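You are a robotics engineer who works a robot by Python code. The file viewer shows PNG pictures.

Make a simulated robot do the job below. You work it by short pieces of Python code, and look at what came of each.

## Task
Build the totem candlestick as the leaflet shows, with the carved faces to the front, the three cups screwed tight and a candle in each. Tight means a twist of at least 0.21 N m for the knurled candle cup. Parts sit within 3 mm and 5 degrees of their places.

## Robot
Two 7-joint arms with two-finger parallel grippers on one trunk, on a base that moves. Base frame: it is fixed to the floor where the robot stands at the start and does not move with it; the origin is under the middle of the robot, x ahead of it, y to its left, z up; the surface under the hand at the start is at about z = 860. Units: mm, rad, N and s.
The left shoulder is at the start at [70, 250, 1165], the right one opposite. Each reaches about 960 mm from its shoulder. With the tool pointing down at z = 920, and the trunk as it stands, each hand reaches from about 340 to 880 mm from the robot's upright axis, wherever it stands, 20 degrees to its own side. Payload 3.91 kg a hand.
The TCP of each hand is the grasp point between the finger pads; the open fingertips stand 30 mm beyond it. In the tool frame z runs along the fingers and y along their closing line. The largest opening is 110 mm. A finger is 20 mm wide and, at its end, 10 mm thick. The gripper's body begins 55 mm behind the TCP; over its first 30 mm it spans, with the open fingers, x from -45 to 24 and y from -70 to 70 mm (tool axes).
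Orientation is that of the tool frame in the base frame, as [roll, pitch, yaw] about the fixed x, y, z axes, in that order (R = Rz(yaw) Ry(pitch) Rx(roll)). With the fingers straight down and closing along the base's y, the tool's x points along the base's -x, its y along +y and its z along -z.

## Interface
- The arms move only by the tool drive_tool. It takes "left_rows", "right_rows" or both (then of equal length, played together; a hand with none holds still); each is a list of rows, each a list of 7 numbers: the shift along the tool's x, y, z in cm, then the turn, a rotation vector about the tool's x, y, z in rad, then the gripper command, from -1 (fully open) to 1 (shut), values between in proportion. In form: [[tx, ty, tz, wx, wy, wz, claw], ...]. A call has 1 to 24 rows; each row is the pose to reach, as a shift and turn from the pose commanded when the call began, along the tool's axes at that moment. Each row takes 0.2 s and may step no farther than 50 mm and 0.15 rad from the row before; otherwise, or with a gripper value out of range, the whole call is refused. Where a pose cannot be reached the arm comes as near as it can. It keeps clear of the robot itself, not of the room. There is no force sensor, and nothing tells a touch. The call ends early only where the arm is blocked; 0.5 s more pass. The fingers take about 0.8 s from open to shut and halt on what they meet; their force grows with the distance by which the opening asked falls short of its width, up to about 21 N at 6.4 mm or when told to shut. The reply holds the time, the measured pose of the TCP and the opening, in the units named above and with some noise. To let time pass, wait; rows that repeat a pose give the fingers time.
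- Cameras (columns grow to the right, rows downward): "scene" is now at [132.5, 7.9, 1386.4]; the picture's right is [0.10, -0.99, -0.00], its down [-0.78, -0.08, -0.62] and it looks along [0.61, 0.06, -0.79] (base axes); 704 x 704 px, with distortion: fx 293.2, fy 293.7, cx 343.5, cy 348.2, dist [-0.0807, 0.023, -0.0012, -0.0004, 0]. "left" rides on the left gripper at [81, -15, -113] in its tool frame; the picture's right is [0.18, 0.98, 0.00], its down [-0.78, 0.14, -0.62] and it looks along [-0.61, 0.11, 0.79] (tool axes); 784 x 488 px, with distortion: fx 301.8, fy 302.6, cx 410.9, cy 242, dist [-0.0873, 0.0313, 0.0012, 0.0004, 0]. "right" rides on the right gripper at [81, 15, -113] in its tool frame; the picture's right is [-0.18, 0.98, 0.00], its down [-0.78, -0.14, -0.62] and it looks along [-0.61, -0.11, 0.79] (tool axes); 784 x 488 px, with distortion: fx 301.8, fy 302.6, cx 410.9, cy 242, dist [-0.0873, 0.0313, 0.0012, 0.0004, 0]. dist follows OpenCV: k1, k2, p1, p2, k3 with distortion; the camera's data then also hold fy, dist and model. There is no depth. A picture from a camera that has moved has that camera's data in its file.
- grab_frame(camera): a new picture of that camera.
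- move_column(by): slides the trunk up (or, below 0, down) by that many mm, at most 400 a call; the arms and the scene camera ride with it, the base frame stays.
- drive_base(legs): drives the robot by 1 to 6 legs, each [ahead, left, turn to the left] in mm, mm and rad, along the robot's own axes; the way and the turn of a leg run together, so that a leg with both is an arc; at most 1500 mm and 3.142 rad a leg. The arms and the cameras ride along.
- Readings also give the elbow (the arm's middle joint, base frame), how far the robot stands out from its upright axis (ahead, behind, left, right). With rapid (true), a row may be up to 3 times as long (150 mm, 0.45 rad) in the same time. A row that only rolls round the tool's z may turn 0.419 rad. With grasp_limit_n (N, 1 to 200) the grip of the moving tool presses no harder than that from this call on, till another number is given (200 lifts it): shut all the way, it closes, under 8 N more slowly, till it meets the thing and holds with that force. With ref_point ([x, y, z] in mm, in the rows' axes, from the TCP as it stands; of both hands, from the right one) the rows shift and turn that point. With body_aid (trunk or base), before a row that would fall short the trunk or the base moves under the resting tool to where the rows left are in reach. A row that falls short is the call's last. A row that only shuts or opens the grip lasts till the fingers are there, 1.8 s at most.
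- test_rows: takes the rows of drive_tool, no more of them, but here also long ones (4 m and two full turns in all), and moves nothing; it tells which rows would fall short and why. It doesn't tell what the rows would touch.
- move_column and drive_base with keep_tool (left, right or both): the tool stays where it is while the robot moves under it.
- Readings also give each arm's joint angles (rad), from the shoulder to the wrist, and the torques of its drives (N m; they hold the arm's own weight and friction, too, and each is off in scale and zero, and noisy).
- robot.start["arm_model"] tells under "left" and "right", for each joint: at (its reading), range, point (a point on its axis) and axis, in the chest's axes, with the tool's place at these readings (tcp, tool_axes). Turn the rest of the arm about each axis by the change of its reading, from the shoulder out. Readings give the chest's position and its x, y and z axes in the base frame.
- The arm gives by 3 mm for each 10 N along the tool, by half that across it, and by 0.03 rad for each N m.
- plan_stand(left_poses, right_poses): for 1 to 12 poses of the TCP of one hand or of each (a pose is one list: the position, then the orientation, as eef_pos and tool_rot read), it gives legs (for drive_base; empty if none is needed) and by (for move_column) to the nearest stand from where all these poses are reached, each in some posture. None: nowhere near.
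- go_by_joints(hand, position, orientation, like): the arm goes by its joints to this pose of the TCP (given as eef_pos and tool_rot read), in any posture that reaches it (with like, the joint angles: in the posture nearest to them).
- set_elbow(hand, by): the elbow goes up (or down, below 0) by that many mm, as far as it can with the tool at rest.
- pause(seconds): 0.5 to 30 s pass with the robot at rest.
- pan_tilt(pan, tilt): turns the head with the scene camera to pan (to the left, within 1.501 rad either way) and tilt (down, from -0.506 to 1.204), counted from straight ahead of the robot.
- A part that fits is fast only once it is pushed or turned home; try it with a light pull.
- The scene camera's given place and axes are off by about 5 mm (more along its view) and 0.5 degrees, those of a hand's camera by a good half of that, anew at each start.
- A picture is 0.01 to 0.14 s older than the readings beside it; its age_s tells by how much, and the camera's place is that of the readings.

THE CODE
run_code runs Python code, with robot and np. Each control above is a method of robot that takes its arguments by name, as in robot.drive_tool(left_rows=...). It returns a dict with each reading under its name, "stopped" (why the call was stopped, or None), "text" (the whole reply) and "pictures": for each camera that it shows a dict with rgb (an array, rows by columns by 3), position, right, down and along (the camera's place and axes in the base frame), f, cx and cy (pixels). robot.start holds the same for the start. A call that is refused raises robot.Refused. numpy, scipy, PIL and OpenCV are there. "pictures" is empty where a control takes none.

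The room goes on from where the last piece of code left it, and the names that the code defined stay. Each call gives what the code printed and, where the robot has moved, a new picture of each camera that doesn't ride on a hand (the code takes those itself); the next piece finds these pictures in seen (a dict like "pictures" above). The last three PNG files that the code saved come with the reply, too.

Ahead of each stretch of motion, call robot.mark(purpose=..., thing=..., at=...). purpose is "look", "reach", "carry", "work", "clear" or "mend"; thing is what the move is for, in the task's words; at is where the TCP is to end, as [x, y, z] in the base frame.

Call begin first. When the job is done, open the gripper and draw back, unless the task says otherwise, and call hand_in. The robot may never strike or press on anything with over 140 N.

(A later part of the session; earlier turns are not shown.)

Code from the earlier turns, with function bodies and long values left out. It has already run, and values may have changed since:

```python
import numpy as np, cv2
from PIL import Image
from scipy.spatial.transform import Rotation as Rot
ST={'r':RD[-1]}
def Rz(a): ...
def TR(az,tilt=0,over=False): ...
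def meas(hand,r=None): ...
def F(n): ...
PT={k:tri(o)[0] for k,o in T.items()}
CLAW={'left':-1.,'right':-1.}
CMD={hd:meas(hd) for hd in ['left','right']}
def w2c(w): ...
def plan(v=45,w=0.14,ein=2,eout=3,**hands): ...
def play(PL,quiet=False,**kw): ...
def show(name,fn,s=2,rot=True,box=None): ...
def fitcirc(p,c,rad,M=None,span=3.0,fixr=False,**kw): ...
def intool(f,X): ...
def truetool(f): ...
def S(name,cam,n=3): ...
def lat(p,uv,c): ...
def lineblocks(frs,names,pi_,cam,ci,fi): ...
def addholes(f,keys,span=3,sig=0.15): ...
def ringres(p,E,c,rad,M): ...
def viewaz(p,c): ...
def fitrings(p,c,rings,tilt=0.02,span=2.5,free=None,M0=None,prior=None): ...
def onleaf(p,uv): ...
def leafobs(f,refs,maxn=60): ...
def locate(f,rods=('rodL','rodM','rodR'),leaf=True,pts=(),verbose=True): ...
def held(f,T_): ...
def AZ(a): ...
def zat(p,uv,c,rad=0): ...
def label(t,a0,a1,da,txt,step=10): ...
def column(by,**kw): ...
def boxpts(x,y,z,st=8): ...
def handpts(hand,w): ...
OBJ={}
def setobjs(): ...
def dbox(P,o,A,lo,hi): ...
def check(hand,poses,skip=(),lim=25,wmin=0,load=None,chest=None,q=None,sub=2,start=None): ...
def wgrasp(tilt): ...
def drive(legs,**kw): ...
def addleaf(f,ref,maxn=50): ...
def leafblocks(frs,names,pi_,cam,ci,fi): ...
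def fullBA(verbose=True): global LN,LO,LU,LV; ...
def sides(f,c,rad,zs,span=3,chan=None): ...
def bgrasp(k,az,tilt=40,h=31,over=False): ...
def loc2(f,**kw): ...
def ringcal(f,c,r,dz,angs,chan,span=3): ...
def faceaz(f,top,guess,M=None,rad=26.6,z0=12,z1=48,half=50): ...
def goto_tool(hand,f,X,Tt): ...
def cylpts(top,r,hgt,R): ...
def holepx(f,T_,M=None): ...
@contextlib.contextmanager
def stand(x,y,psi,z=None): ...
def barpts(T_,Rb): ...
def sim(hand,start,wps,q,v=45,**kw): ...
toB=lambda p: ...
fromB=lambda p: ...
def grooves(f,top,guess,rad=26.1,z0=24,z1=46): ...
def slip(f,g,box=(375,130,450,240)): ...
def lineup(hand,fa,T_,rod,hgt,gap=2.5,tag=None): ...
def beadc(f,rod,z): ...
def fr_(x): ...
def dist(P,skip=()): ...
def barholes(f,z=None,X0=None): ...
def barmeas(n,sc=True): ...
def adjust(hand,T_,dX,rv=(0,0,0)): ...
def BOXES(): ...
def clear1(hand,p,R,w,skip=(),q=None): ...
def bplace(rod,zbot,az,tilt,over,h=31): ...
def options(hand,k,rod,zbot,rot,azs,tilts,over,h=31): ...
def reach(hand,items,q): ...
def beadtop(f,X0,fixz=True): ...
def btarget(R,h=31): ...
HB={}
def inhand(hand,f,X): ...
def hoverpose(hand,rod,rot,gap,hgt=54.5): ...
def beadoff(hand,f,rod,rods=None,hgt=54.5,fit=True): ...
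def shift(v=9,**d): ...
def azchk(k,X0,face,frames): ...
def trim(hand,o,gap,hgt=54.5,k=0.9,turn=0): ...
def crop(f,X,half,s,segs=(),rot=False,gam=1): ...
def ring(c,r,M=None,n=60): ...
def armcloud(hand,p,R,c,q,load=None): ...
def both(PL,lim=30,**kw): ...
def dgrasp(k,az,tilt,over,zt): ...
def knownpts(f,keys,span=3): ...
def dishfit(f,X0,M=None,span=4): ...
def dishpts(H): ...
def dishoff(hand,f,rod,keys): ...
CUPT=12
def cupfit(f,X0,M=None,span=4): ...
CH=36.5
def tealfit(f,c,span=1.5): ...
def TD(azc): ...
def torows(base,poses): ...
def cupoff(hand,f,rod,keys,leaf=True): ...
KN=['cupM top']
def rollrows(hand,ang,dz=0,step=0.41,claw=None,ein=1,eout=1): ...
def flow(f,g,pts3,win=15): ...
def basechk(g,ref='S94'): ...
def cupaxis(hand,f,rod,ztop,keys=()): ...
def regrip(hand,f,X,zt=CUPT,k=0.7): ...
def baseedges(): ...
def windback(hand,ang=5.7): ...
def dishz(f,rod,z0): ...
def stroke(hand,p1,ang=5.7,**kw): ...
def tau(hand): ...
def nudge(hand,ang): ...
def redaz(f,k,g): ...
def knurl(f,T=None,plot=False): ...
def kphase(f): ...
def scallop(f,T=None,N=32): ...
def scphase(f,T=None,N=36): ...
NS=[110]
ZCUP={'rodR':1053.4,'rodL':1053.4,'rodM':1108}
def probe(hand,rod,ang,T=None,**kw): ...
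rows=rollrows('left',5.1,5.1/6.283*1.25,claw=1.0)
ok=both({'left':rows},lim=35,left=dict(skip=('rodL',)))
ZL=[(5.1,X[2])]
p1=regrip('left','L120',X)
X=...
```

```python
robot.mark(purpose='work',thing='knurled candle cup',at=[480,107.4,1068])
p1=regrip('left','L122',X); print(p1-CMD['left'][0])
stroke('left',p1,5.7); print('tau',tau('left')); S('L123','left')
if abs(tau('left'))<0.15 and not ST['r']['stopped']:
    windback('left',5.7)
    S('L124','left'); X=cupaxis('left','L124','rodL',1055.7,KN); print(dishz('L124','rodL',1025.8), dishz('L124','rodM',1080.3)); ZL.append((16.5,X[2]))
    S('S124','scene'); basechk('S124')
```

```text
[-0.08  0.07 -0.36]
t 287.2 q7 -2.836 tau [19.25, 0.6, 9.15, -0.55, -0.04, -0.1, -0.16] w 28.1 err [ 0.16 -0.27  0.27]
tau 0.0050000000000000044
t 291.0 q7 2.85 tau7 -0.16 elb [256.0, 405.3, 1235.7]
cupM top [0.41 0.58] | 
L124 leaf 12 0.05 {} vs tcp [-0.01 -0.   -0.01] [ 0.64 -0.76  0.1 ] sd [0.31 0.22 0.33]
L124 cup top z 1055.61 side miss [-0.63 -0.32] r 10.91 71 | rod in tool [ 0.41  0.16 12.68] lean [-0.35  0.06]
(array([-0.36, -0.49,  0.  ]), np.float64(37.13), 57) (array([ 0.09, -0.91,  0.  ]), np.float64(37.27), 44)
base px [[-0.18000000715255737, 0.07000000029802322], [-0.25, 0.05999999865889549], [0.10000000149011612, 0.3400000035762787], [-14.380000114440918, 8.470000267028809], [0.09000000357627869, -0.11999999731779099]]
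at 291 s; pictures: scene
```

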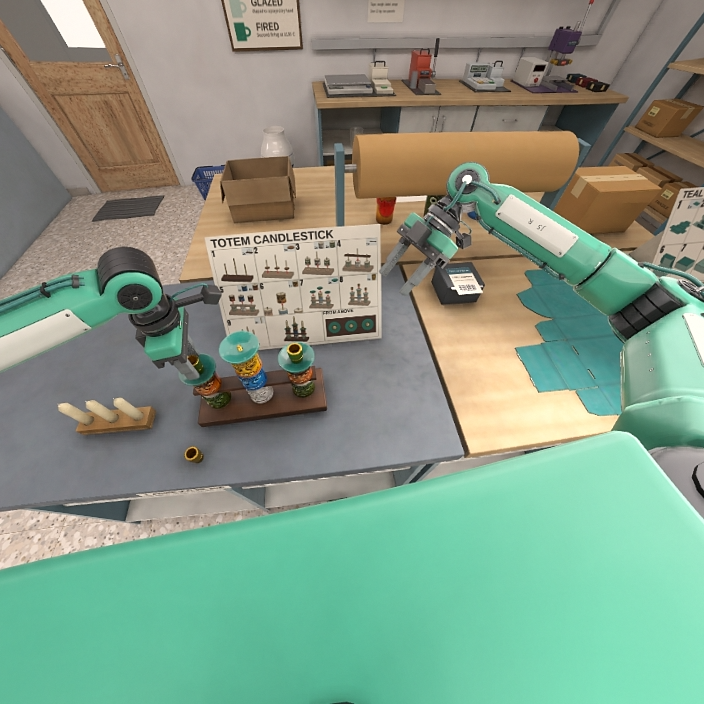

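```python
robot.mark(purpose='work',thing='knurled candle cup',at=[480,107.4,1067])
p1=regrip('left','L124',X); print(p1-CMD['left'][0])
stroke('left',p1,5.7); print('tau',tau('left')); S('L125','left')
if abs(tau('left'))<0.15 and not ST['r']['stopped']:
    windback('left',5.7)
    S('L126','left'); X=cupaxis('left','L126','rodL',1054.5,KN); print(dishz('L126','rodL',1025.8), dishz('L126','rodM',1080.3)); ZL.append((22.2,X[2]))
print(ZL,ZCUP)
```

```text
[-0.03 -0.31 -0.68]
t 295.5 q7 -2.838 tau [19.42, 0.6, 8.77, -1.15, -0.1, 0.05, -0.17] w 28.1 err [ 0.02 -0.53  0.21]
tau 0.015000000000000013
t 299.4 q7 2.855 tau7 -0.1 elb [256.5, 405.0, 1228.9]
cupM top [0.77 0.39] | 
L126 leaf 13 0.05 {} vs tcp [ 0.01  0.   -0.02] [ 0.47 -0.65  0.37] sd [0.35 0.24 0.42]
L126 cup top z 1054.77 side miss [-0.3  -0.15] r 10.93 72 | rod in tool [-0.55 -0.44 11.62] lean [-0.38  0.14]
(array([-0.15, -0.22,  0.  ]), np.float64(37.29), 57) (array([ 0.55, -1.04,  0.  ]), np.float64(37.56), 45)
[(5.1, np.float64(1058.2809993016624)), (10.8, np.float64(1055.9590974421951)), (16.5, np.float64(1055.6057657535566)), (22.2, np.float64(1054.7651494891556))] {'rodR': 1053.4, 'rodL': 1053.4, 'rodM': 1108}
at 299 s; pictures: scene
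```

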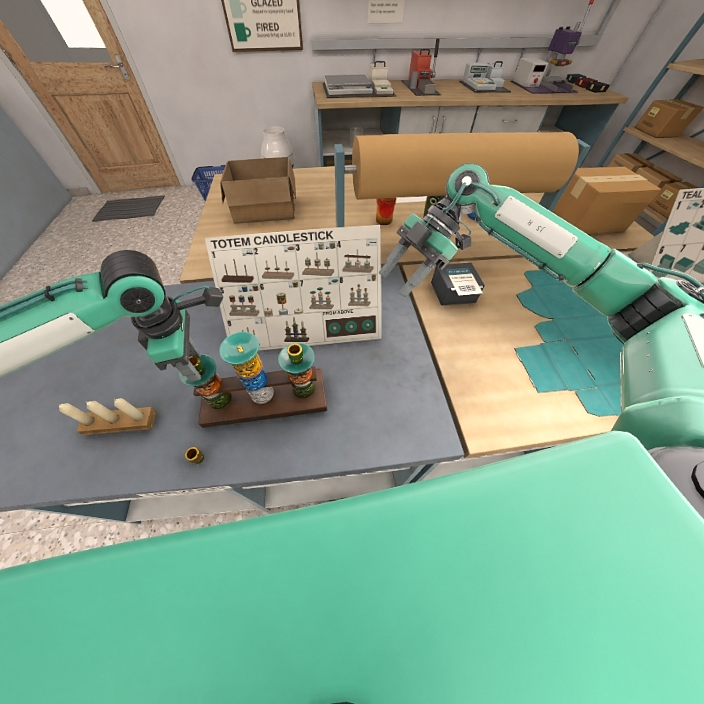

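```python
robot.mark(purpose='work',thing='knurled candle cup',at=[480,107.4,1066])
p1=regrip('left','L126',X); print(p1-CMD['left'][0])
stroke('left',p1,4.2); print('tau',tau('left')); S('L127','left'); NS[0]=127
locate('L127',rods=()); print(scphase('L127'))
show('L127','a.png',1.5)
```

```text
[0.19 0.46 0.38]
t 302.8 q7 -1.337 tau [18.84, 3.09, 7.76, -0.23, -0.15, -0.52, -0.49] w 28.5 err [-0.1  -0.53  0.56]
tau 0.33499999999999996
L127 leaf 234 0.07 {} vs tcp [-0.01 -0.   -0.01] [ 0.42  0.12 -0.5 ] sd [0.19 0.14 0.21]
([(0.101, 152), (0.076, 139)], np.float64(46.3))
at 303 s; pictures: scene, a.png
```

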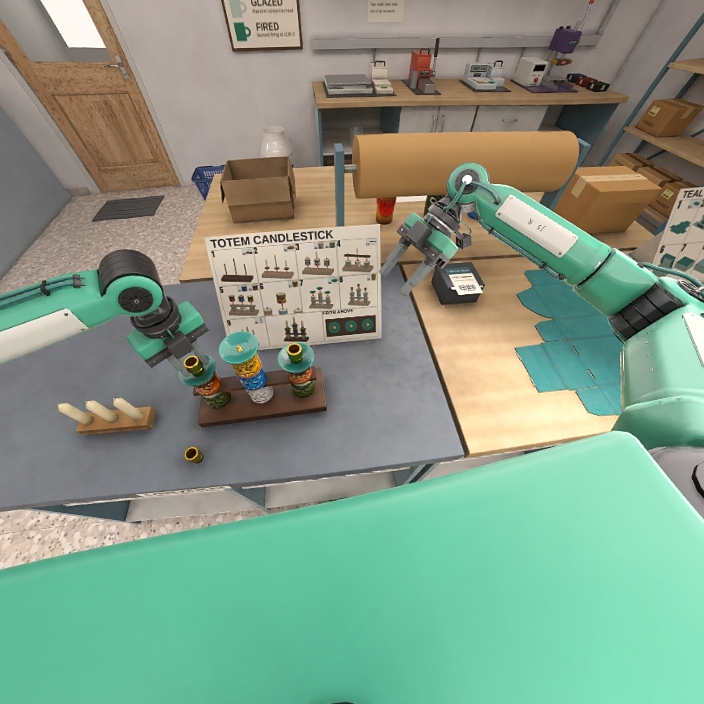

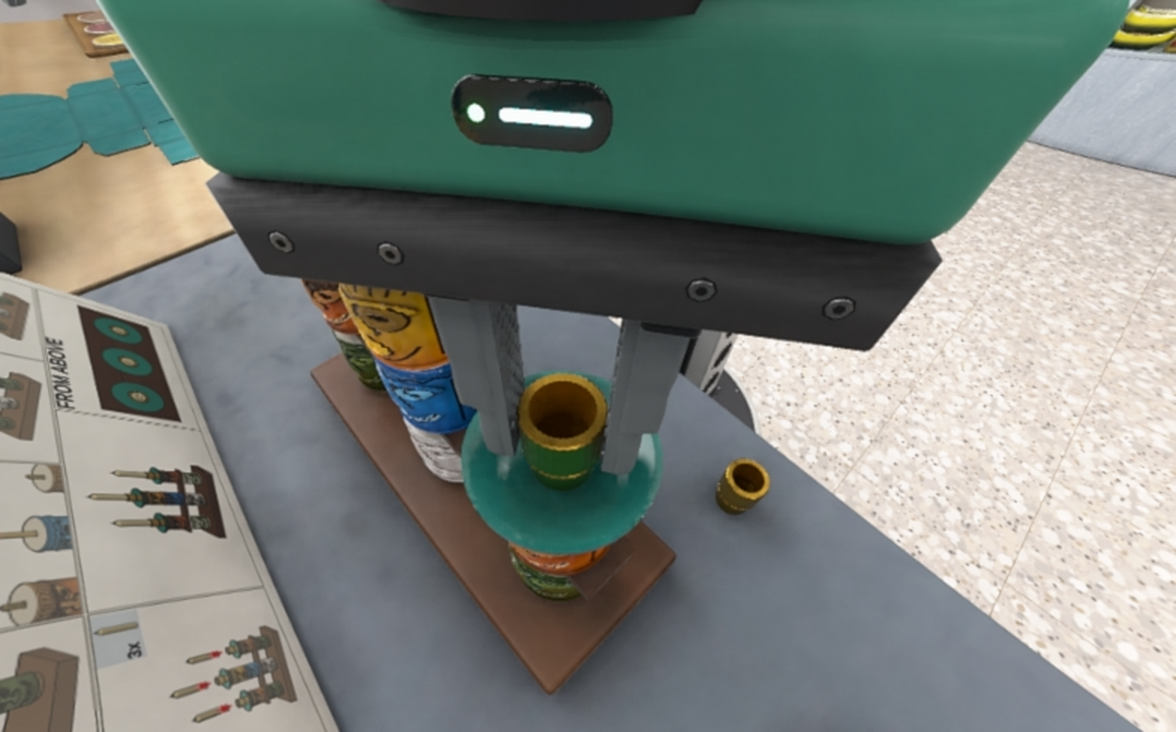

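```python
robot.mark(purpose='work',thing='knurled candle cup',at=[480,107.4,1066])
probe('left','rodL',0.1)
print(ST['r']['left_joint torques'], np.degrees(Rot.from_matrix(meas('left')[1]@CMD['left'][1].T).as_rotvec()))
X=cupaxis('left','L128','rodL',1053.4,KN)
S('S128','scene'); basechk('S128')
```

```text
L128 t 303.4 q7 -1.433 tau 0.32 w 28.5 turned -5.6 | phase in hand [-19   5] in world [-177. -153.] amp 0.098
[18.29, 2.5, 6.93, 0.72, 0.02, -0.52, -0.48] [-0.1  -0.54  0.73]
cupM top [-0.1  -0.39] | 
L128 leaf 206 0.08 {} vs tcp [-0.05 -0.01 -0.01] [ 0.5   0.2  -0.57] sd [0.2  0.14 0.21]
L128 cup top z 1053.85 side miss [-0.08  0.07] r 10.83 72 | rod in tool [-0.18  0.02 11.22] lean [0.03 0.02]
base px [[-0.07000000029802322, 0.09000000357627869], [-0.3100000023841858, -0.009999999776482582], [-0.11999999731779099, 0.4000000059604645], [-16.549999237060547, 7.269999980926514], [0.20999999344348907, -0.07000000029802322]]
at 303 s; pictures: scene
```

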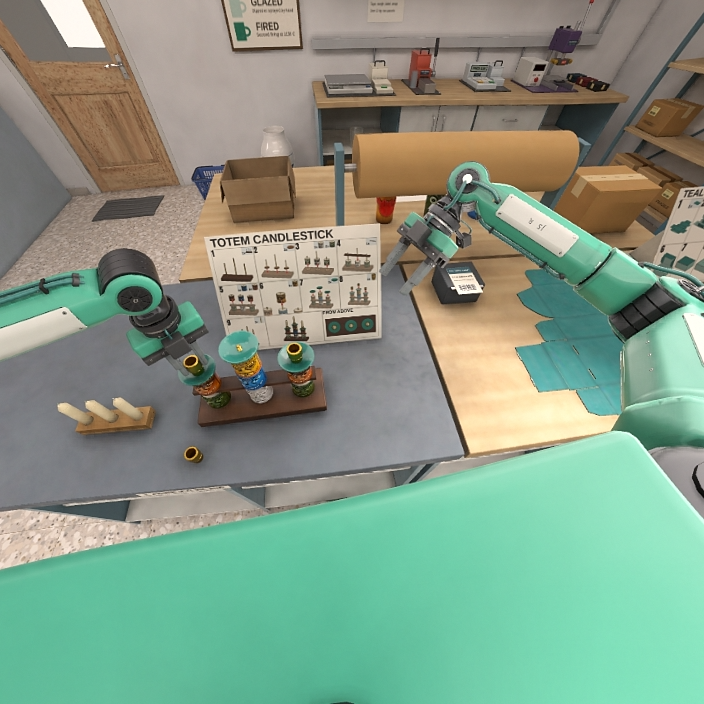

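```python
print(OBJ['cup2R'],OBJ['cupM'],OBJ['dish2L'],OBJ['candle1'])
o_=list(OBJ['cup2R']); print(o_)
p0,R0=CMD['left']; print(p0,np.degrees(np.arctan2(-R0[1,0],-R0[0,0])))
for az in (-20,0,15,30,45,60):
    pg=PT['cupM top']+[0,0,CUPT]
    print(az,end=' ')
    q=list(ST['r']['left_joint angles']); q[6]=np.radians(az)+1.0
    check('left',[(pg+[0,0,h],TR(az),w2c(50)) for h in (160,120,80,40,0)],skip=('cupM',),lim=60,q=q,start=(pg+[0,0,160],TR(az),w2c(50)))
```

```text
(array([512.58, -89.52]), 14.5, 1017, 1053.7) (array([348.91, 137.09]), 15, 859.0, 896) (array([479.97, 107.42]), 37.5, 1016.0, 1027.3) (array([434., 291.]), 11, 859.0, 980)
[array([512.58, -89.52]), 14.5, 1017, 1053.7]
[ 480.6   110.46 1065.14] -139.99290969656593
-20 left ik err 0.0 q [ 1.14  1.11 -1.75  2.29  1.04 -1.29  0.71] elbow [ 162.  436. 1210.] | finger-table 19@4, body-dish2L 51@3, finger-base 51@4, wrist-dish2L 52@4, body-bar 59@4, body-red2L 60@3
0 left ik err 0.0 q [ 1.14  1.11 -1.75  2.29  1.04 -1.29  1.06] elbow [ 162.  436. 1210.] | finger-table 19@4, body-dish2L 48@3, wrist-dish2L 52@4, body-red2L 57@3, body-beadL 60@4
15 left ik err 0.0 q [ 1.14  1.11 -1.75  2.29  1.04 -1.29  1.32] elbow [ 162.  436. 1210.] | finger-table 19@4, body-dish2L 36@4, body-red2L 45@4, body-beadL 48@4, wrist-dish2L 52@4, finger-base 56@4, body-bar 58@4
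30 left ik err 0.0 q [ 1.14  1.11 -1.75  2.29  1.04 -1.29  1.59] elbow [ 162.  436. 1210.] | finger-table 19@4, body-dish2L 20@3, body-red2L 29@3, body-beadL 33@4, body-bar 43@4, finger-base 46@4, finger-dish2L 51@3, wrist-dish2L 52@4, body-rodL 54@3
45 left ik err 0.0 q [ 1.14  1.11 -1.75  2.29  1.04 -1.29  1.85] elbow [ 162.  436. 1210.] | body-dish2L 14@3, finger-table 19@4, body-red2L 23@3, body-beadL 27@4, body-bar 32@4, finger-base 38@4, finger-dish2L 44@3, body-rodL 47@3, wrist-dish2L 52@4, finger-red2L 53@3, finger-beadL 54@4
60 left ik err 0.0 q [ 1.14  1.11 -1.75  2.29  1.04 -1.29  2.11] elbow [ 162.  436. 1210.] | finger-table 19@4, body-dish2L 21@3, body-bar 28@4, body-red2L 30@3, finger-base 32@4, body-beadL 33@4, finger-dish2L 43@3, wrist-dish2L 52@4, finger-red2L 52@3, finger-beadL 53@4, body-rodL 54@3, finger-bar 58@4
at 303 s; pictures: none, as the robot has not moved
```

```python
OBJ['cup2L']=(PT['rodL top'][:2].copy(),14.5,1017,1053.9)
p0,R0=CMD['left']; bias=np.array([-1,-1,0.])
hM=PT['cupM top']+[0,0,CUPT+36]-bias
old=CLAW['left']; CLAW['left']=w2c(46)
PL=plan(v=42,w=0.26,ein=2,eout=3,left=[(p0+[0,0,50],R0,w2c(46),25),(np.r_[hM[:2]+[8,0],1112],TR(-25),w2c(50),70),(hM+[0,0,70],TR(0),w2c(50),30),(hM,TR(0),w2c(50))])
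CLAW['left']=old
PL={'left':[(p0,R0,w2c(46))]+PL['left']}
for p,R,c in PL['left']: print(p.round(1),round(np.degrees(np.arctan2(-R[1,0],-R[0,0])),1))
both(PL,lim=45)
```

```text
[ 480.6  110.5 1065.1] -140.0
[ 480.6  110.5 1079.1] -140.0
[ 479.7  110.7 1107. ] -139.1
[ 464.6  114.  1114.7] -124.9
[ 448.7  117.5 1114.3] -110.1
[ 432.8  121.1 1113.9] -95.2
[ 417.   124.6 1113.5] -80.3
[ 401.1  128.1 1113.1] -65.5
[ 385.3  131.6 1112.7] -50.6
[ 369.5  135.1 1111.8] -35.7
[ 357.8  137.3 1090.1] -20.9
[ 352.8  137.7 1048.6] -8.8
[ 350.3  137.7 1006.8] -0.9
[350.  137.7 975.3] -0.0
[350.  137.7 954.4] -0.0
[350.  137.7 943.9] -0.0
left ik err 0.0 q [ 1.18  1.14 -1.69  2.34  1.11 -1.35  1.05] elbow [ 156.  440. 1223.] | finger-cup2L -9@0, finger-dish2L 8@0, finger-rodL 8@0, finger-cupM 20@15, finger-red2L 23@0, finger-dish3M 26@0, finger-yellow3 35@0, body-dish3M 38@0, body-rodM 41@0
arms apart 335 @ 0 | 16 every row is in reach
at 303 s; pictures: scene
```

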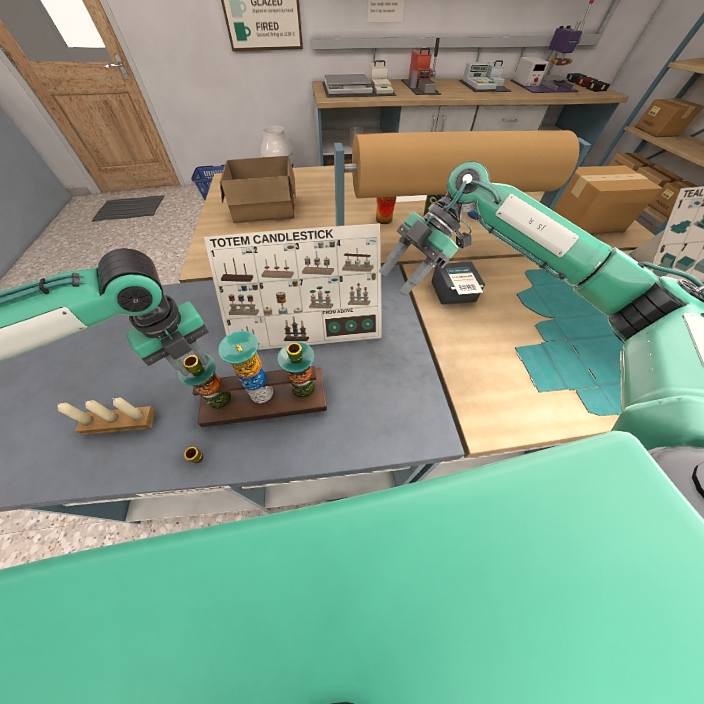

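```python
robot.mark(purpose='clear',thing='knurled candle cup',at=[480,107.4,1066])
play({'left':PL['left'][:1]},quiet=True); print(ST['r']['left_gripper_width'],ST['r']['left_joint torques'])
if ST['r']['left_gripper_width']>40:
    robot.mark(purpose='reach',thing='knurled candle cup',at=[349,137,908])
    play({'left':PL['left'][1:]},rapid=True)
    S('L129','left'); S('S129','scene'); S('R129','right'); locate('L129',rods=())
    a=fitcirc(F('L129'),PT['cupM top'],10.85,span=6,n=72,chan=(0.5,0.5,0)); print(a['c'],a['r'],a['n'],intool('L129',a['c']))
    show('L129','a.png',1.5); show('R129','b.png',2)
```

```text
46.3 [19.48, 0.58, 8.62, -0.43, 0.03, -0.12, -0.19]
t 307.3 left [348.5 136.1 942.1] err [-1.48 -1.58 -1.81] [-0.03 -0.06  0.26] w 49.4 q [1.161, 1.14, -1.684, 2.358, 1.091, -1.356, 1.073] elb [153.9, 439.4, 1221.2] chest [52.4, -199.8, 1297.9]
["left joints allow a turn about the tool's z of: [4.189, -1.92]"]
L129 leaf 0  {} vs tcp [-0.   -0.02  0.  ] [-0.09 -0.33 -0.24] sd [0.78 0.82 0.8 ]
[348.12 137.43 895.91] 10.715066209892033 64 [ 0.38  1.69 45.98]
at 307 s; pictures: scene, a.png, b.png
```

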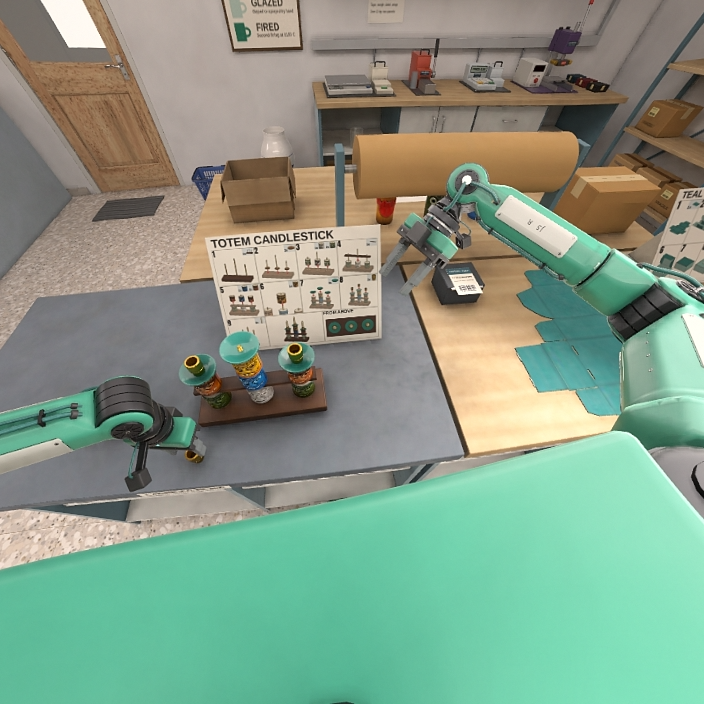

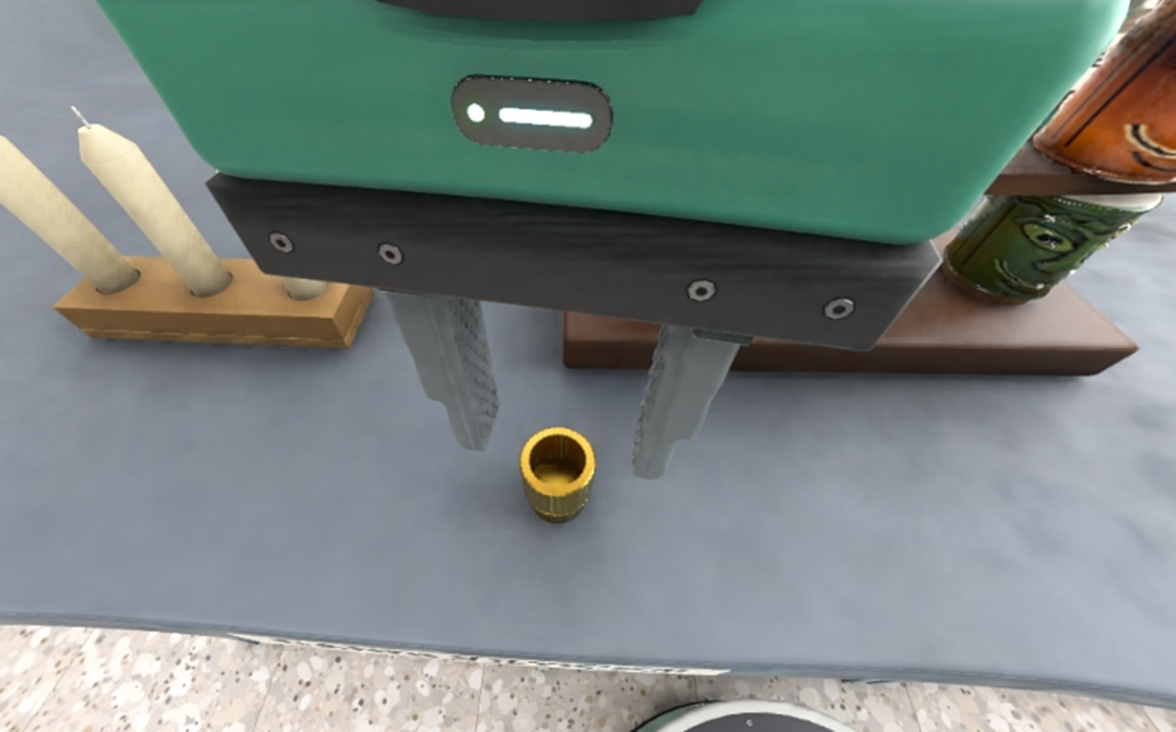

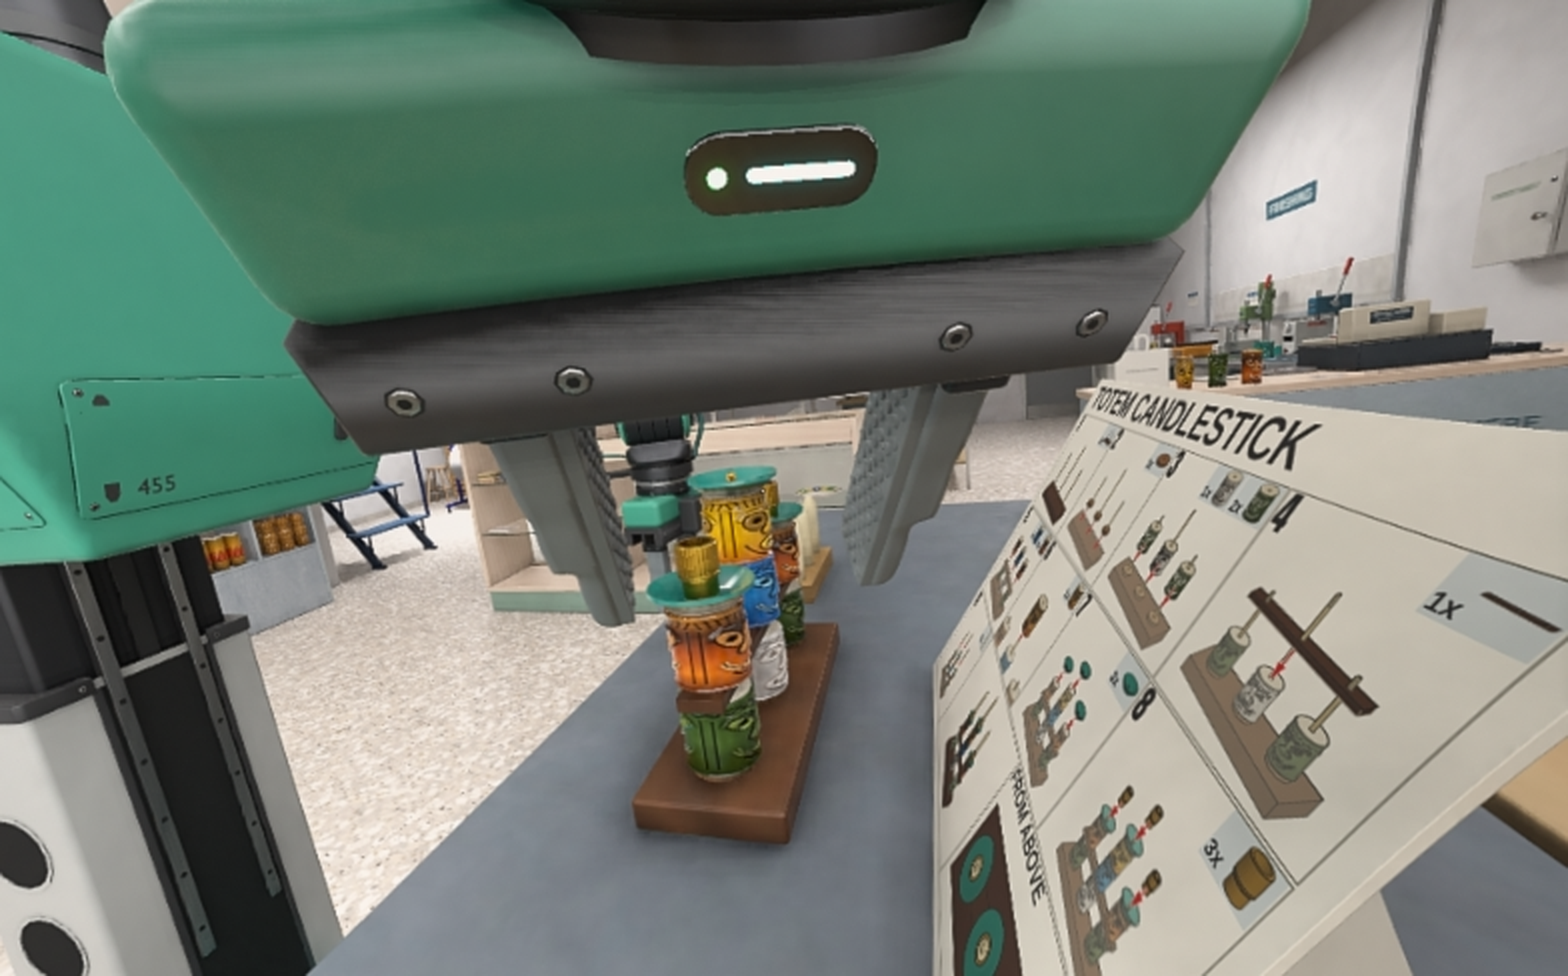

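```python
p0,R0=CMD['left']; T=np.array([-0.1,1.75,47.0])
pg=p0+R0@(T-[0,0,CUPT])
robot.mark(purpose='reach',thing='knurled candle cup',at=[349,137,908])
play(plan(v=18,ein=1,eout=2,left=[(pg,R0,w2c(40))]))
S('L130','left'); locate('L130',rods=())
a=fitcirc(F('L130'),PT['cupM top'],10.85,span=6,n=72,chan=(0.5,0.5,0)); print(a['c'],a['r'],a['n'],intool('L130',a['c']))
c=np.array(F('L130')['position']); print('by radius',intool('L130',c+(a['c']-c)*10.85/a['r']))
show('L130','a.png',1.5)
```

```text
t 308.4 left [349.2 137.9 907.9] err [-0.88 -1.53 -1.01] [-0.15 -0.17  0.26] w 40.3 q [1.098, 1.117, -1.71, 2.302, 1.018, -1.302, 1.066] elb [155.6, 438.8, 1206.7] chest [52.3, -199.9, 1297.9]
["left joints allow a turn about the tool's z of: [4.363, -1.92]"]
L130 leaf 0  {} vs tcp [ 0.01  0.01 -0.  ] [ 0.23 -0.26 -0.33] sd [0.8  0.8  0.82]
[348.11 138.04 895.91] 10.706772361590094 72 [ 1.33  0.42 11.65]
by radius [ 0.31  0.6  13.27]
at 308 s; pictures: scene, a.png
```

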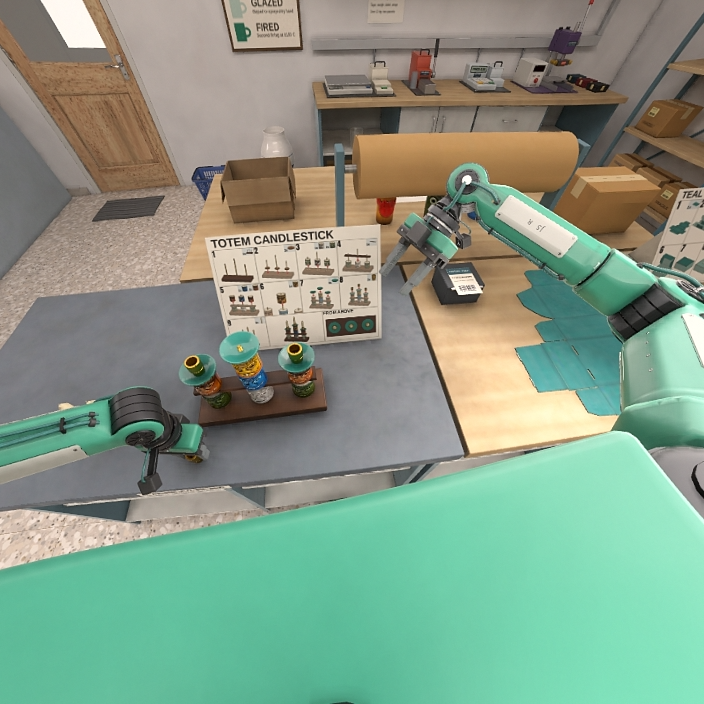

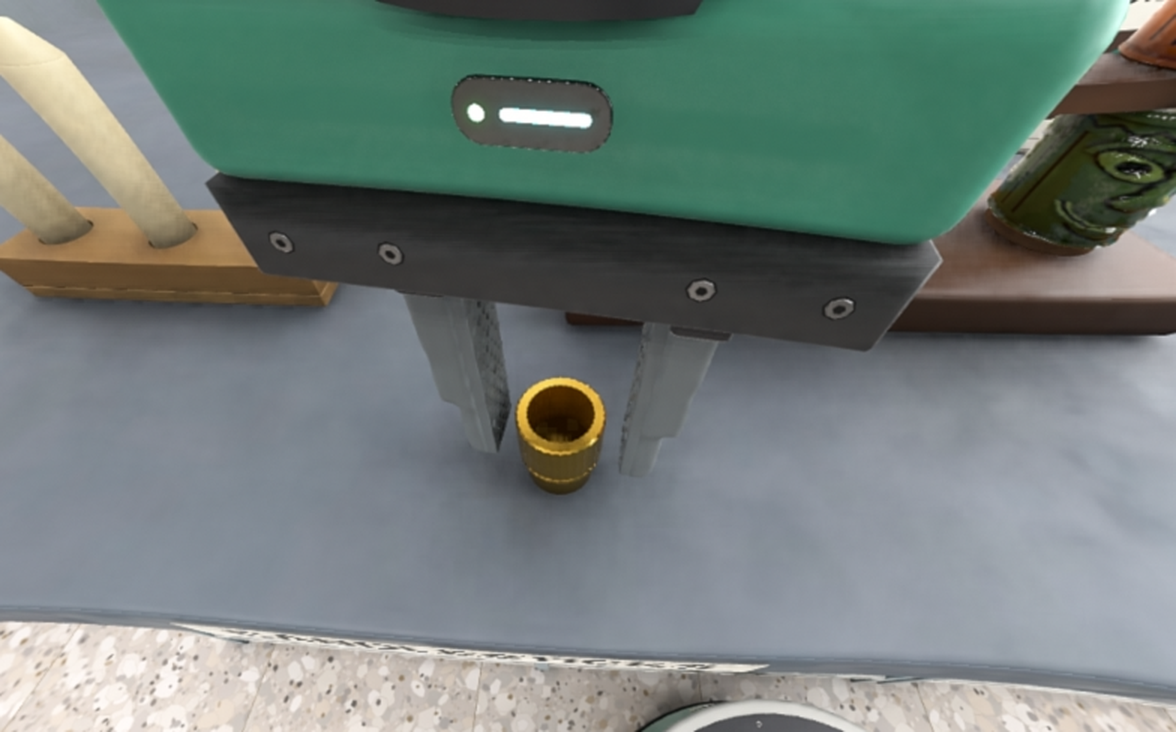

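```python
p0,R0=CMD['left']; p1=p0+R0@np.array([0.6,0.4,0.2])
play({'left':[(p1,R0,w2c(34)),(p1,R0,1.0)]})
S('L131','left'); S('S131','scene'); locate('L131',rods=())
a=fitcirc(F('L131'),PT['cupM top'],10.85,span=6,n=72,chan=(0.5,0.5,0)); print(a['c'],a['r'],a['n'],intool('L131',a['c']))
c=np.array(F('L131')['position']); print('by radius',intool('L131',c+(a['c']-c)*10.85/a['r']))
# the same measures on the previous cup, on the table
b=fitcirc(F('L97'),PT['cupL1 top'],10.85,span=6,n=72,chan=(0.5,0.5,0)); print('L97',b['r'],intool('L97',b['c']))
for f,X in(('L97',b['c']),('L131',a['c'])):
    o_=fitcirc(F(f),X,14.2,span=2,angs=None,n=72,chan=(-0.5,0,0.5)); print(f,'outer',(o_['c']-X).round(2),round(o_['r'],2),o_['n'])
Image.fromarray(np.hstack([crop('L97',b['c'],50,8,rot=True),crop('L131',a['c'],50,8,rot=True)])).save('a.png')
```

```text
t 309.4 left [349.  138.4 907.6] err [-0.48 -1.43 -1.11] [-0.15 -0.06  0.26] w 28.0 q [1.098, 1.119, -1.71, 2.3, 1.021, -1.302, 1.063] elb [156.2, 439.1, 1204.6] chest [52.2, -200.0, 1297.9]
["left joints allow a turn about the tool's z of: [4.363, -1.92]"]
L131 leaf 0  {} vs tcp [-0.01  0.01 -0.02] [ 0.17 -0.47 -0.22] sd [0.79 0.87 0.8 ]
[348.   137.71 895.91] 10.725862349926594 72 [ 1.16 -0.13 11.45]
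by radius [ 0.27  0.02 12.84]
L97 10.801201700788749 [-0.01 -0.04 12.39]
L97 outer [-0.04 -0.02  0.  ] 14.02 51
L131 outer [-0.48 -0.07  0.  ] 14.23 52
at 309 s; pictures: scene, a.png
```

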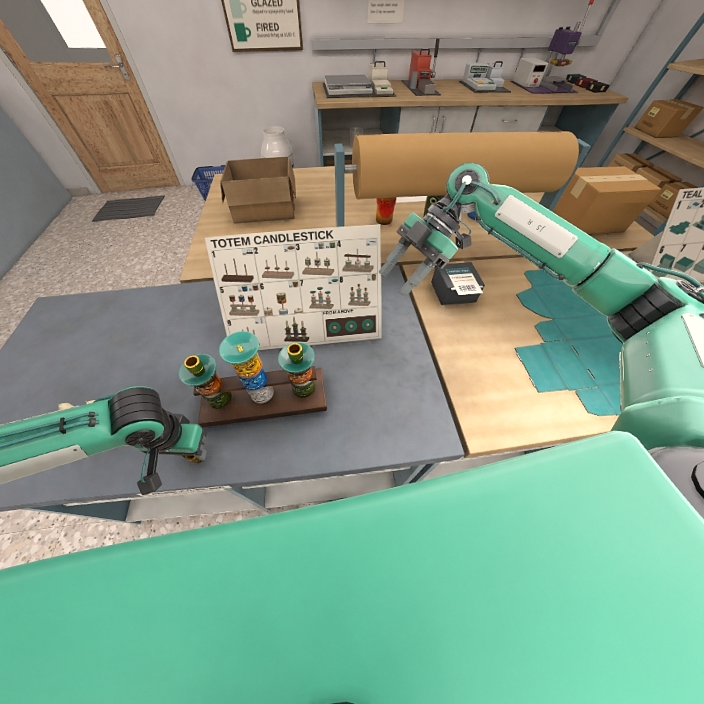

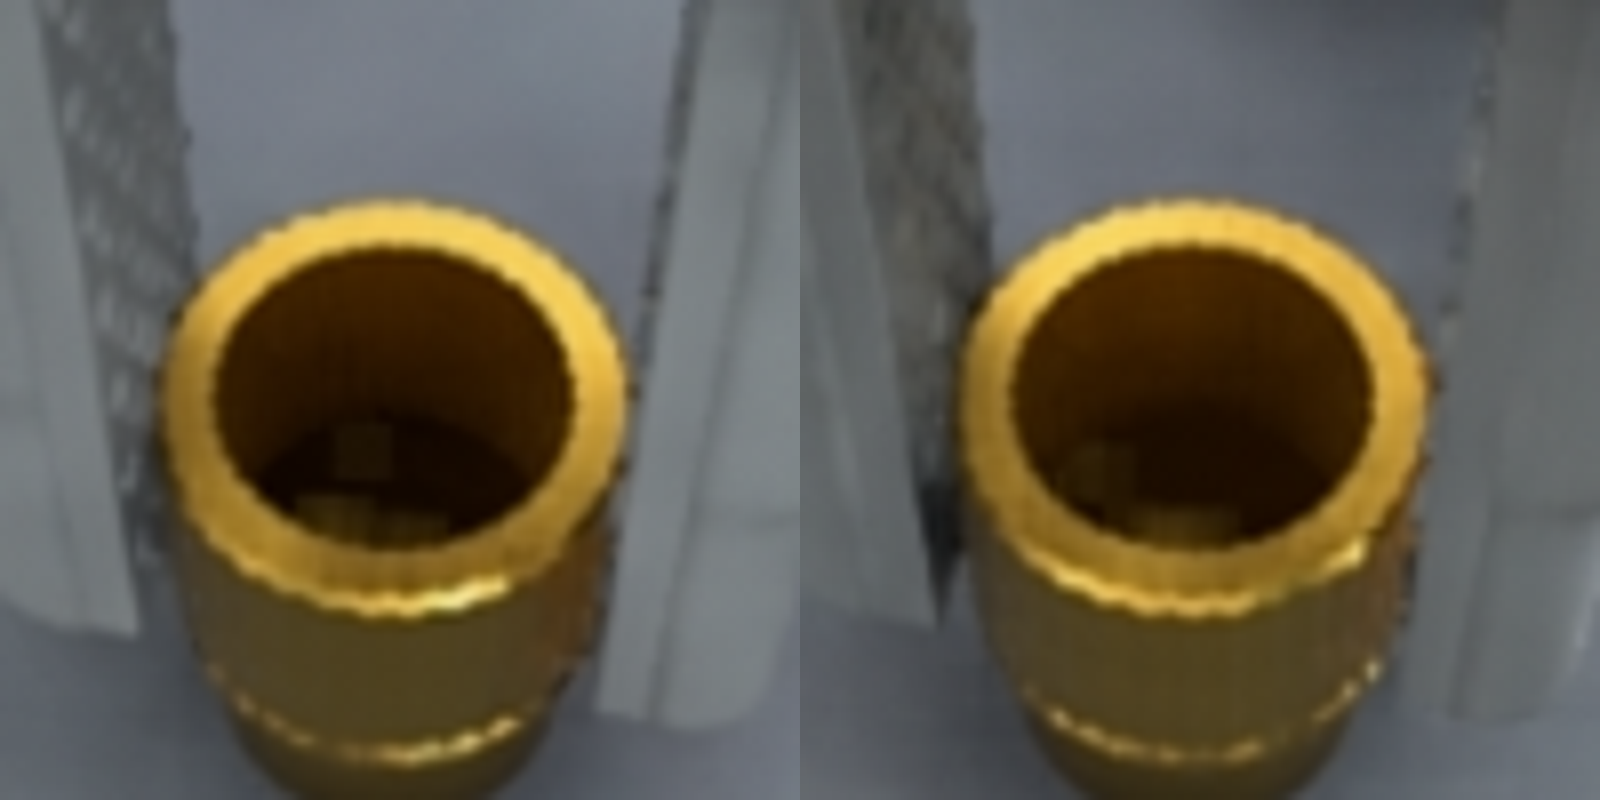

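```python
t,Rt=truetool('L131'); H=inhand('left','L131',t+Rt@np.array([0.6,-0.03,12.3])); print(H['T'],H['ax'],t-CMD['left'][0])
KN=[]
load=cylpts(H['T'],14.3,CH,H['Rt'])
for az in (60,75,90):
    hp,hR=hoverpose('left','rodM',az,14,hgt=CH); q=list(ST['r']['left_joint angles']); q[6]+=np.radians(az)
    check('left',[(hp,hR,1.0)],q=q,start=(hp,hR,1.0),lim=40,load=load)
hp,hR=hoverpose('left','rodM',72,14,hgt=CH); hp=hp+[1.0,1.0,0]
p0,R0=CMD['left']
PL=plan(v=42,w=0.14,ein=2,eout=3,left=[(p0+[0,0,110],R0,None,50),(np.r_[372,95,hp[2]+12],Rz(35)@R0,None,90),(hp+[-30,18,12],hR,None,25),(hp,hR)])
for p,R,c in PL['left']: print(p.round(1),round(np.degrees(np.arctan2(-R[1,0],-R[0,0])),1))
both(PL,lim=45,left=dict(load=load,skip=('cupM',)))
```

```text
[ 0.6  -0.03 12.3 ] [-0. -0. -1.] [-0.33 -1.94 -1.35]
left ik err 0.0 q [ 1.54  0.64 -1.43  2.04  1.61 -1.69  2.24] elbow [ 342.  345. 1292.] | load-dish3M 15@0, load-rodM 18@0, load-yellow3 31@0, finger-dish3M 34@0, finger-rodM 34@0
left ik err 0.0 q [ 1.54  0.64 -1.43  2.04  1.61 -1.69  2.5 ] elbow [ 342.  346. 1292.] | load-dish3M 15@0, load-rodM 18@0, load-yellow3 31@0, finger-dish3M 34@0, finger-rodM 34@0
left ik err 0.0 q [ 1.54  0.64 -1.43  2.04  1.61 -1.69  2.76] elbow [ 342.  346. 1292.] | load-dish3M 15@0, load-rodM 18@0, load-yellow3 31@0, finger-dish3M 34@0, finger-rodM 34@0
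[349.5 139.8 922.2] -0.0
[349.5 139.8 949.3] -0.0
[349.8 139.2 989.9] 0.5
[ 352.2  134.4 1030.1] 4.3
[ 357.   124.8 1065.4] 11.7
[ 362.1  114.9 1096.2] 19.5
[ 369.5  104.4 1122.2] 27.2
[ 380.3   93.  1141.2] 35.0
[ 394.5   80.9 1153.2] 42.7
[ 412.2   68.  1158.2] 50.5
[ 432.1   54.5 1158.4] 58.2
[ 452.2   40.9 1158.4] 66.0
[ 472.9   27.5 1155.5] 71.2
[ 489.5   17.4 1149.7] 72.0
[ 497.7   12.5 1146.4] 72.0
left ik err 0.0 q [ 1.56  0.64 -1.46  2.04  1.62 -1.67  2.44] elbow [ 341.  346. 1299.] | load-table 5@0, load-dish3M 15@14, load-rodM 17@14, finger-table 24@0, load-yellow3 31@14, finger-dish3M 34@14, finger-rodM 34@14
arms apart 260 @ 14 | 15 every row is in reach
at 309 s; pictures: scene
```

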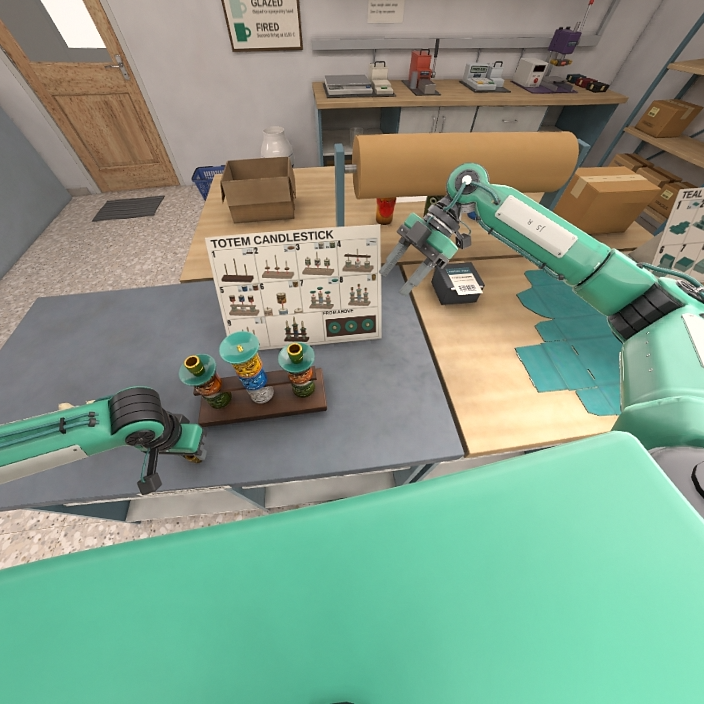

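```python
robot.mark(purpose='carry',thing='knurled candle cup',at=[496,9,1146])
play(PL); del OBJ['cupM']
S('L132','left'); S('R132','right'); S('S132','scene')
o=cupoff('left','L132','rodM',KN); print(dishz('L132','rodM',1080.3),dishz('L132','rodR',1025.8))
show('L132','a.png',1.5)
locate('R132',rods=()); locate('S132',rods=())
t,Rt=truetool('L132'); X=t+Rt@HB['left']['T']
im1=crop('S132',PT['rodM top']+[0,0,15],30,12,segs=[ring(X,14.2),ring(X-[0,0,CH],12),ring(PT['rodM top'],3.8,n=16)])
im2=crop('R132',PT['rodM top']+[0,0,15],30,12,segs=[ring(X,14.2),ring(X-[0,0,CH],12),ring(PT['rodM top'],3.8,n=16)],rot=True)
Image.fromarray(np.hstack([im1,im2])).save('b.png')
```

```text
t 313.5 left [ 497.9   11.2 1146.9] err [ 0.18 -1.26  0.53] [ 0.1  -0.25  0.4 ] w 28.0 q [1.555, 0.642, -1.443, 2.063, 1.607, -1.679, 2.471] elb [340.0, 346.8, 1295.7] chest [54.1, -200.1, 1298.9]
["left joints allow a turn about the tool's z of: [5.411, -0.524]"]

L132 leaf 190 0.06 {} vs tcp [-0.06 -0.01  0.01] [-0.77 -0.81  0.06] sd [0.22 0.28 0.17]
   cup shift [0.01 0.05 0.  ] 10.84 72
left bottom offset [ 0.82  0.8  15.86] lean [-0.09 -0.05]
(array([0.32, 0.11, 0.  ]), np.float64(37.09), 75) (array([-0.02, -0.17,  0.  ]), np.float64(37.02), 46)
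R132 leaf 156 0.06 {} vs tcp [-0.05 -0.05  0.03] [ 1.06 -0.21  0.03] sd [0.18 0.2  0.24]
S132 leaf 53 0.04 {} vs tcp [ 0.   -0.    0.01] [ 0.    0.06 -0.01] sd [0.24 0.22 0.25]
at 314 s; pictures: scene, a.png, b.png
```

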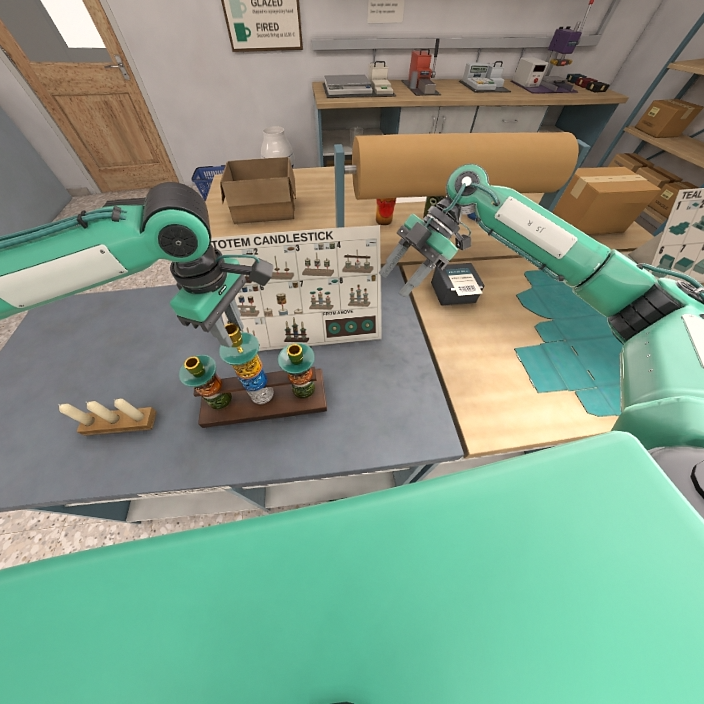

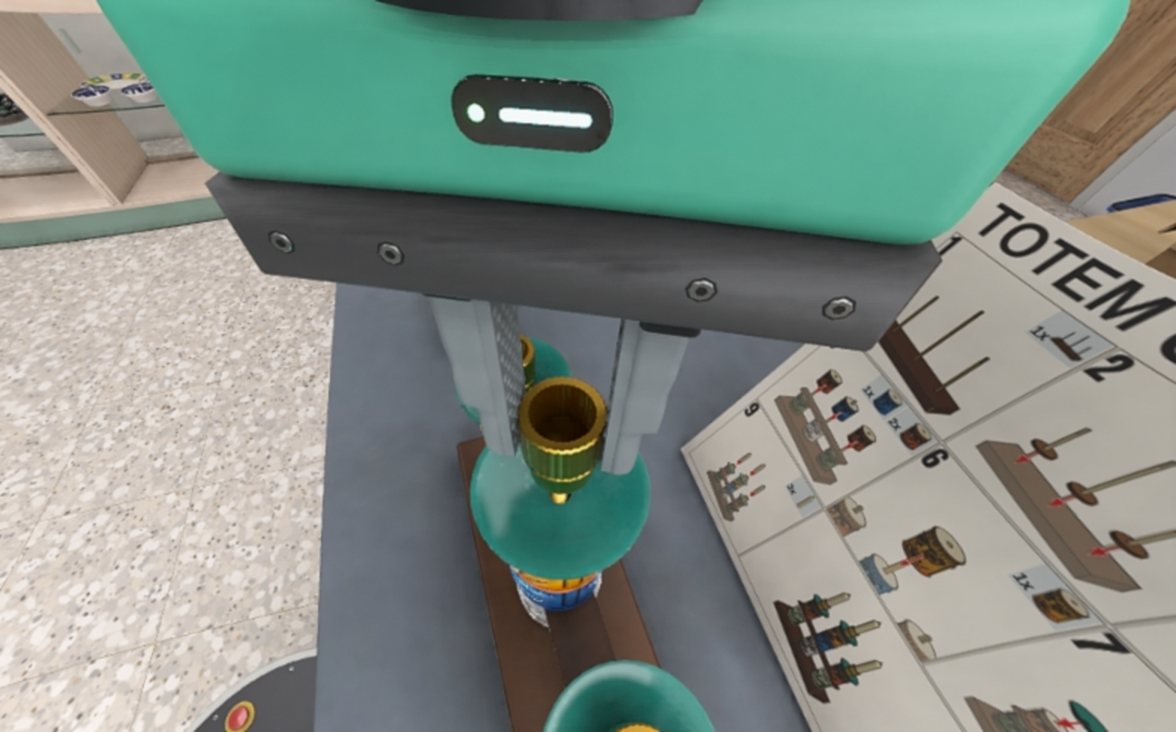

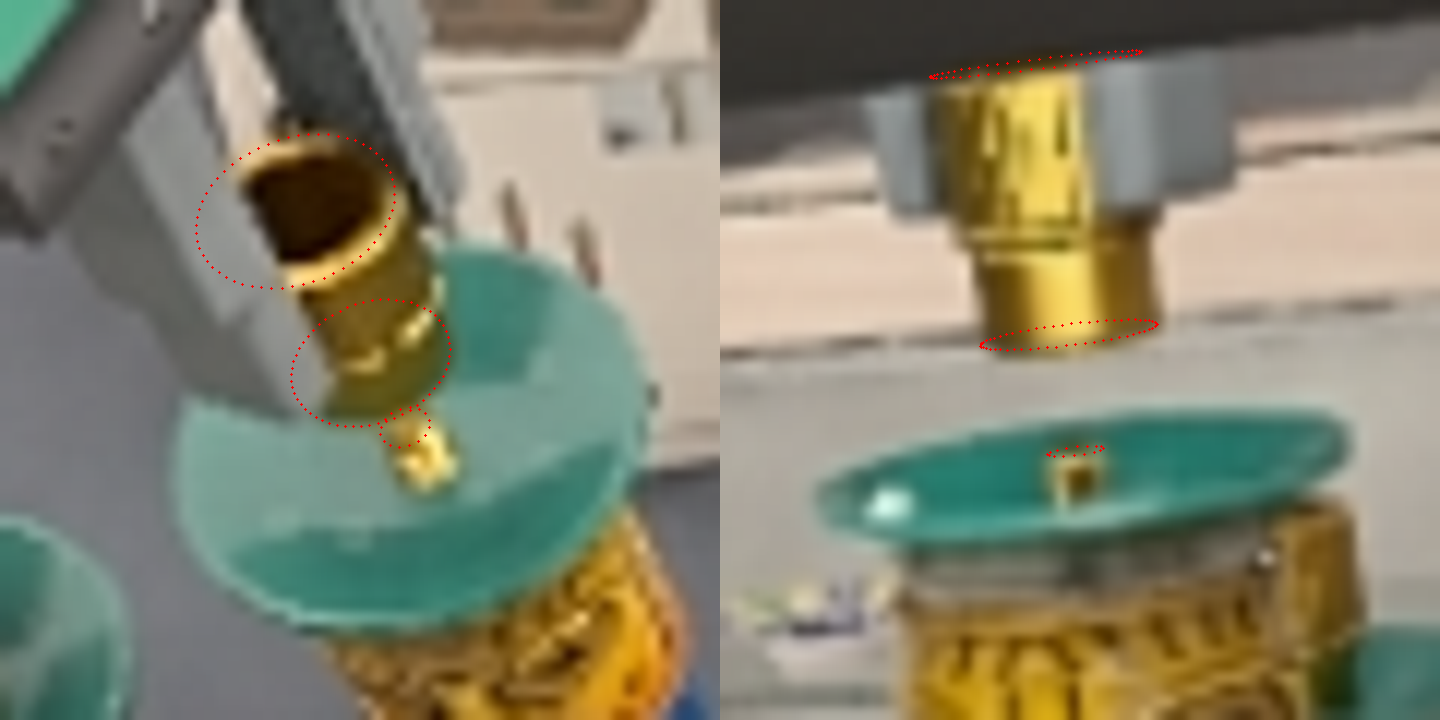

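```python
off,ax=o; off=np.array([0.9,0.85,15.86])
robot.mark(purpose='carry',thing='knurled candle cup',at=[496,9,1126])
p1,R1=trim('left',(off,ax),1.5,hgt=CH,k=0.95)
play(plan(v=9,ein=1,eout=1,left=[(p1,R1)]))
S('L133','left'); o=cupoff('left','L133','rodM',KN)
print(dishz('L133','rodM',1080.3),dishz('L133','rodR',1025.8))
S('R133','right'); locate('R133',rods=())
t,Rt=truetool('L133'); X=t+Rt@HB['left']['T']
Image.fromarray(crop('R133',PT['rodM top']+[0,0,5],25,16,segs=[ring(X,14.2),ring(X-[0,0,CH],12),ring(PT['rodM top'],3.8,n=16)],rot=True)).save('b.png')
```

```text
t 314.5 left [ 496.    10.3 1132.2] err [-0.94 -1.39  0.19] [ 0.15 -0.33  0.4 ] w 28.0 q [1.532, 0.642, -1.457, 2.066, 1.58, -1.663, 2.473] elb [340.4, 345.1, 1289.1] chest [54.1, -200.1, 1298.9]
["left joints allow a turn about the tool's z of: [5.411, -0.524]"]

L133 leaf 204 0.06 {} vs tcp [-0.02 -0.01  0.02] [ 0.3  -0.73  0.48] sd [0.21 0.23 0.17]
   cup shift [0.01 0.05 0.  ] 10.84 72
left bottom offset [-0.02  0.07  1.62] lean [-0.09 -0.08]
(array([ 0.18, -0.14,  0.  ]), np.float64(37.02), 72) (array([-0.07, -0.16,  0.  ]), np.float64(36.95), 48)
R133 leaf 153 0.05 {} vs tcp [-0.05 -0.06  0.03] [ 1.   -0.19  0.11] sd [0.18 0.2  0.24]
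at 314 s; pictures: scene, b.png
```

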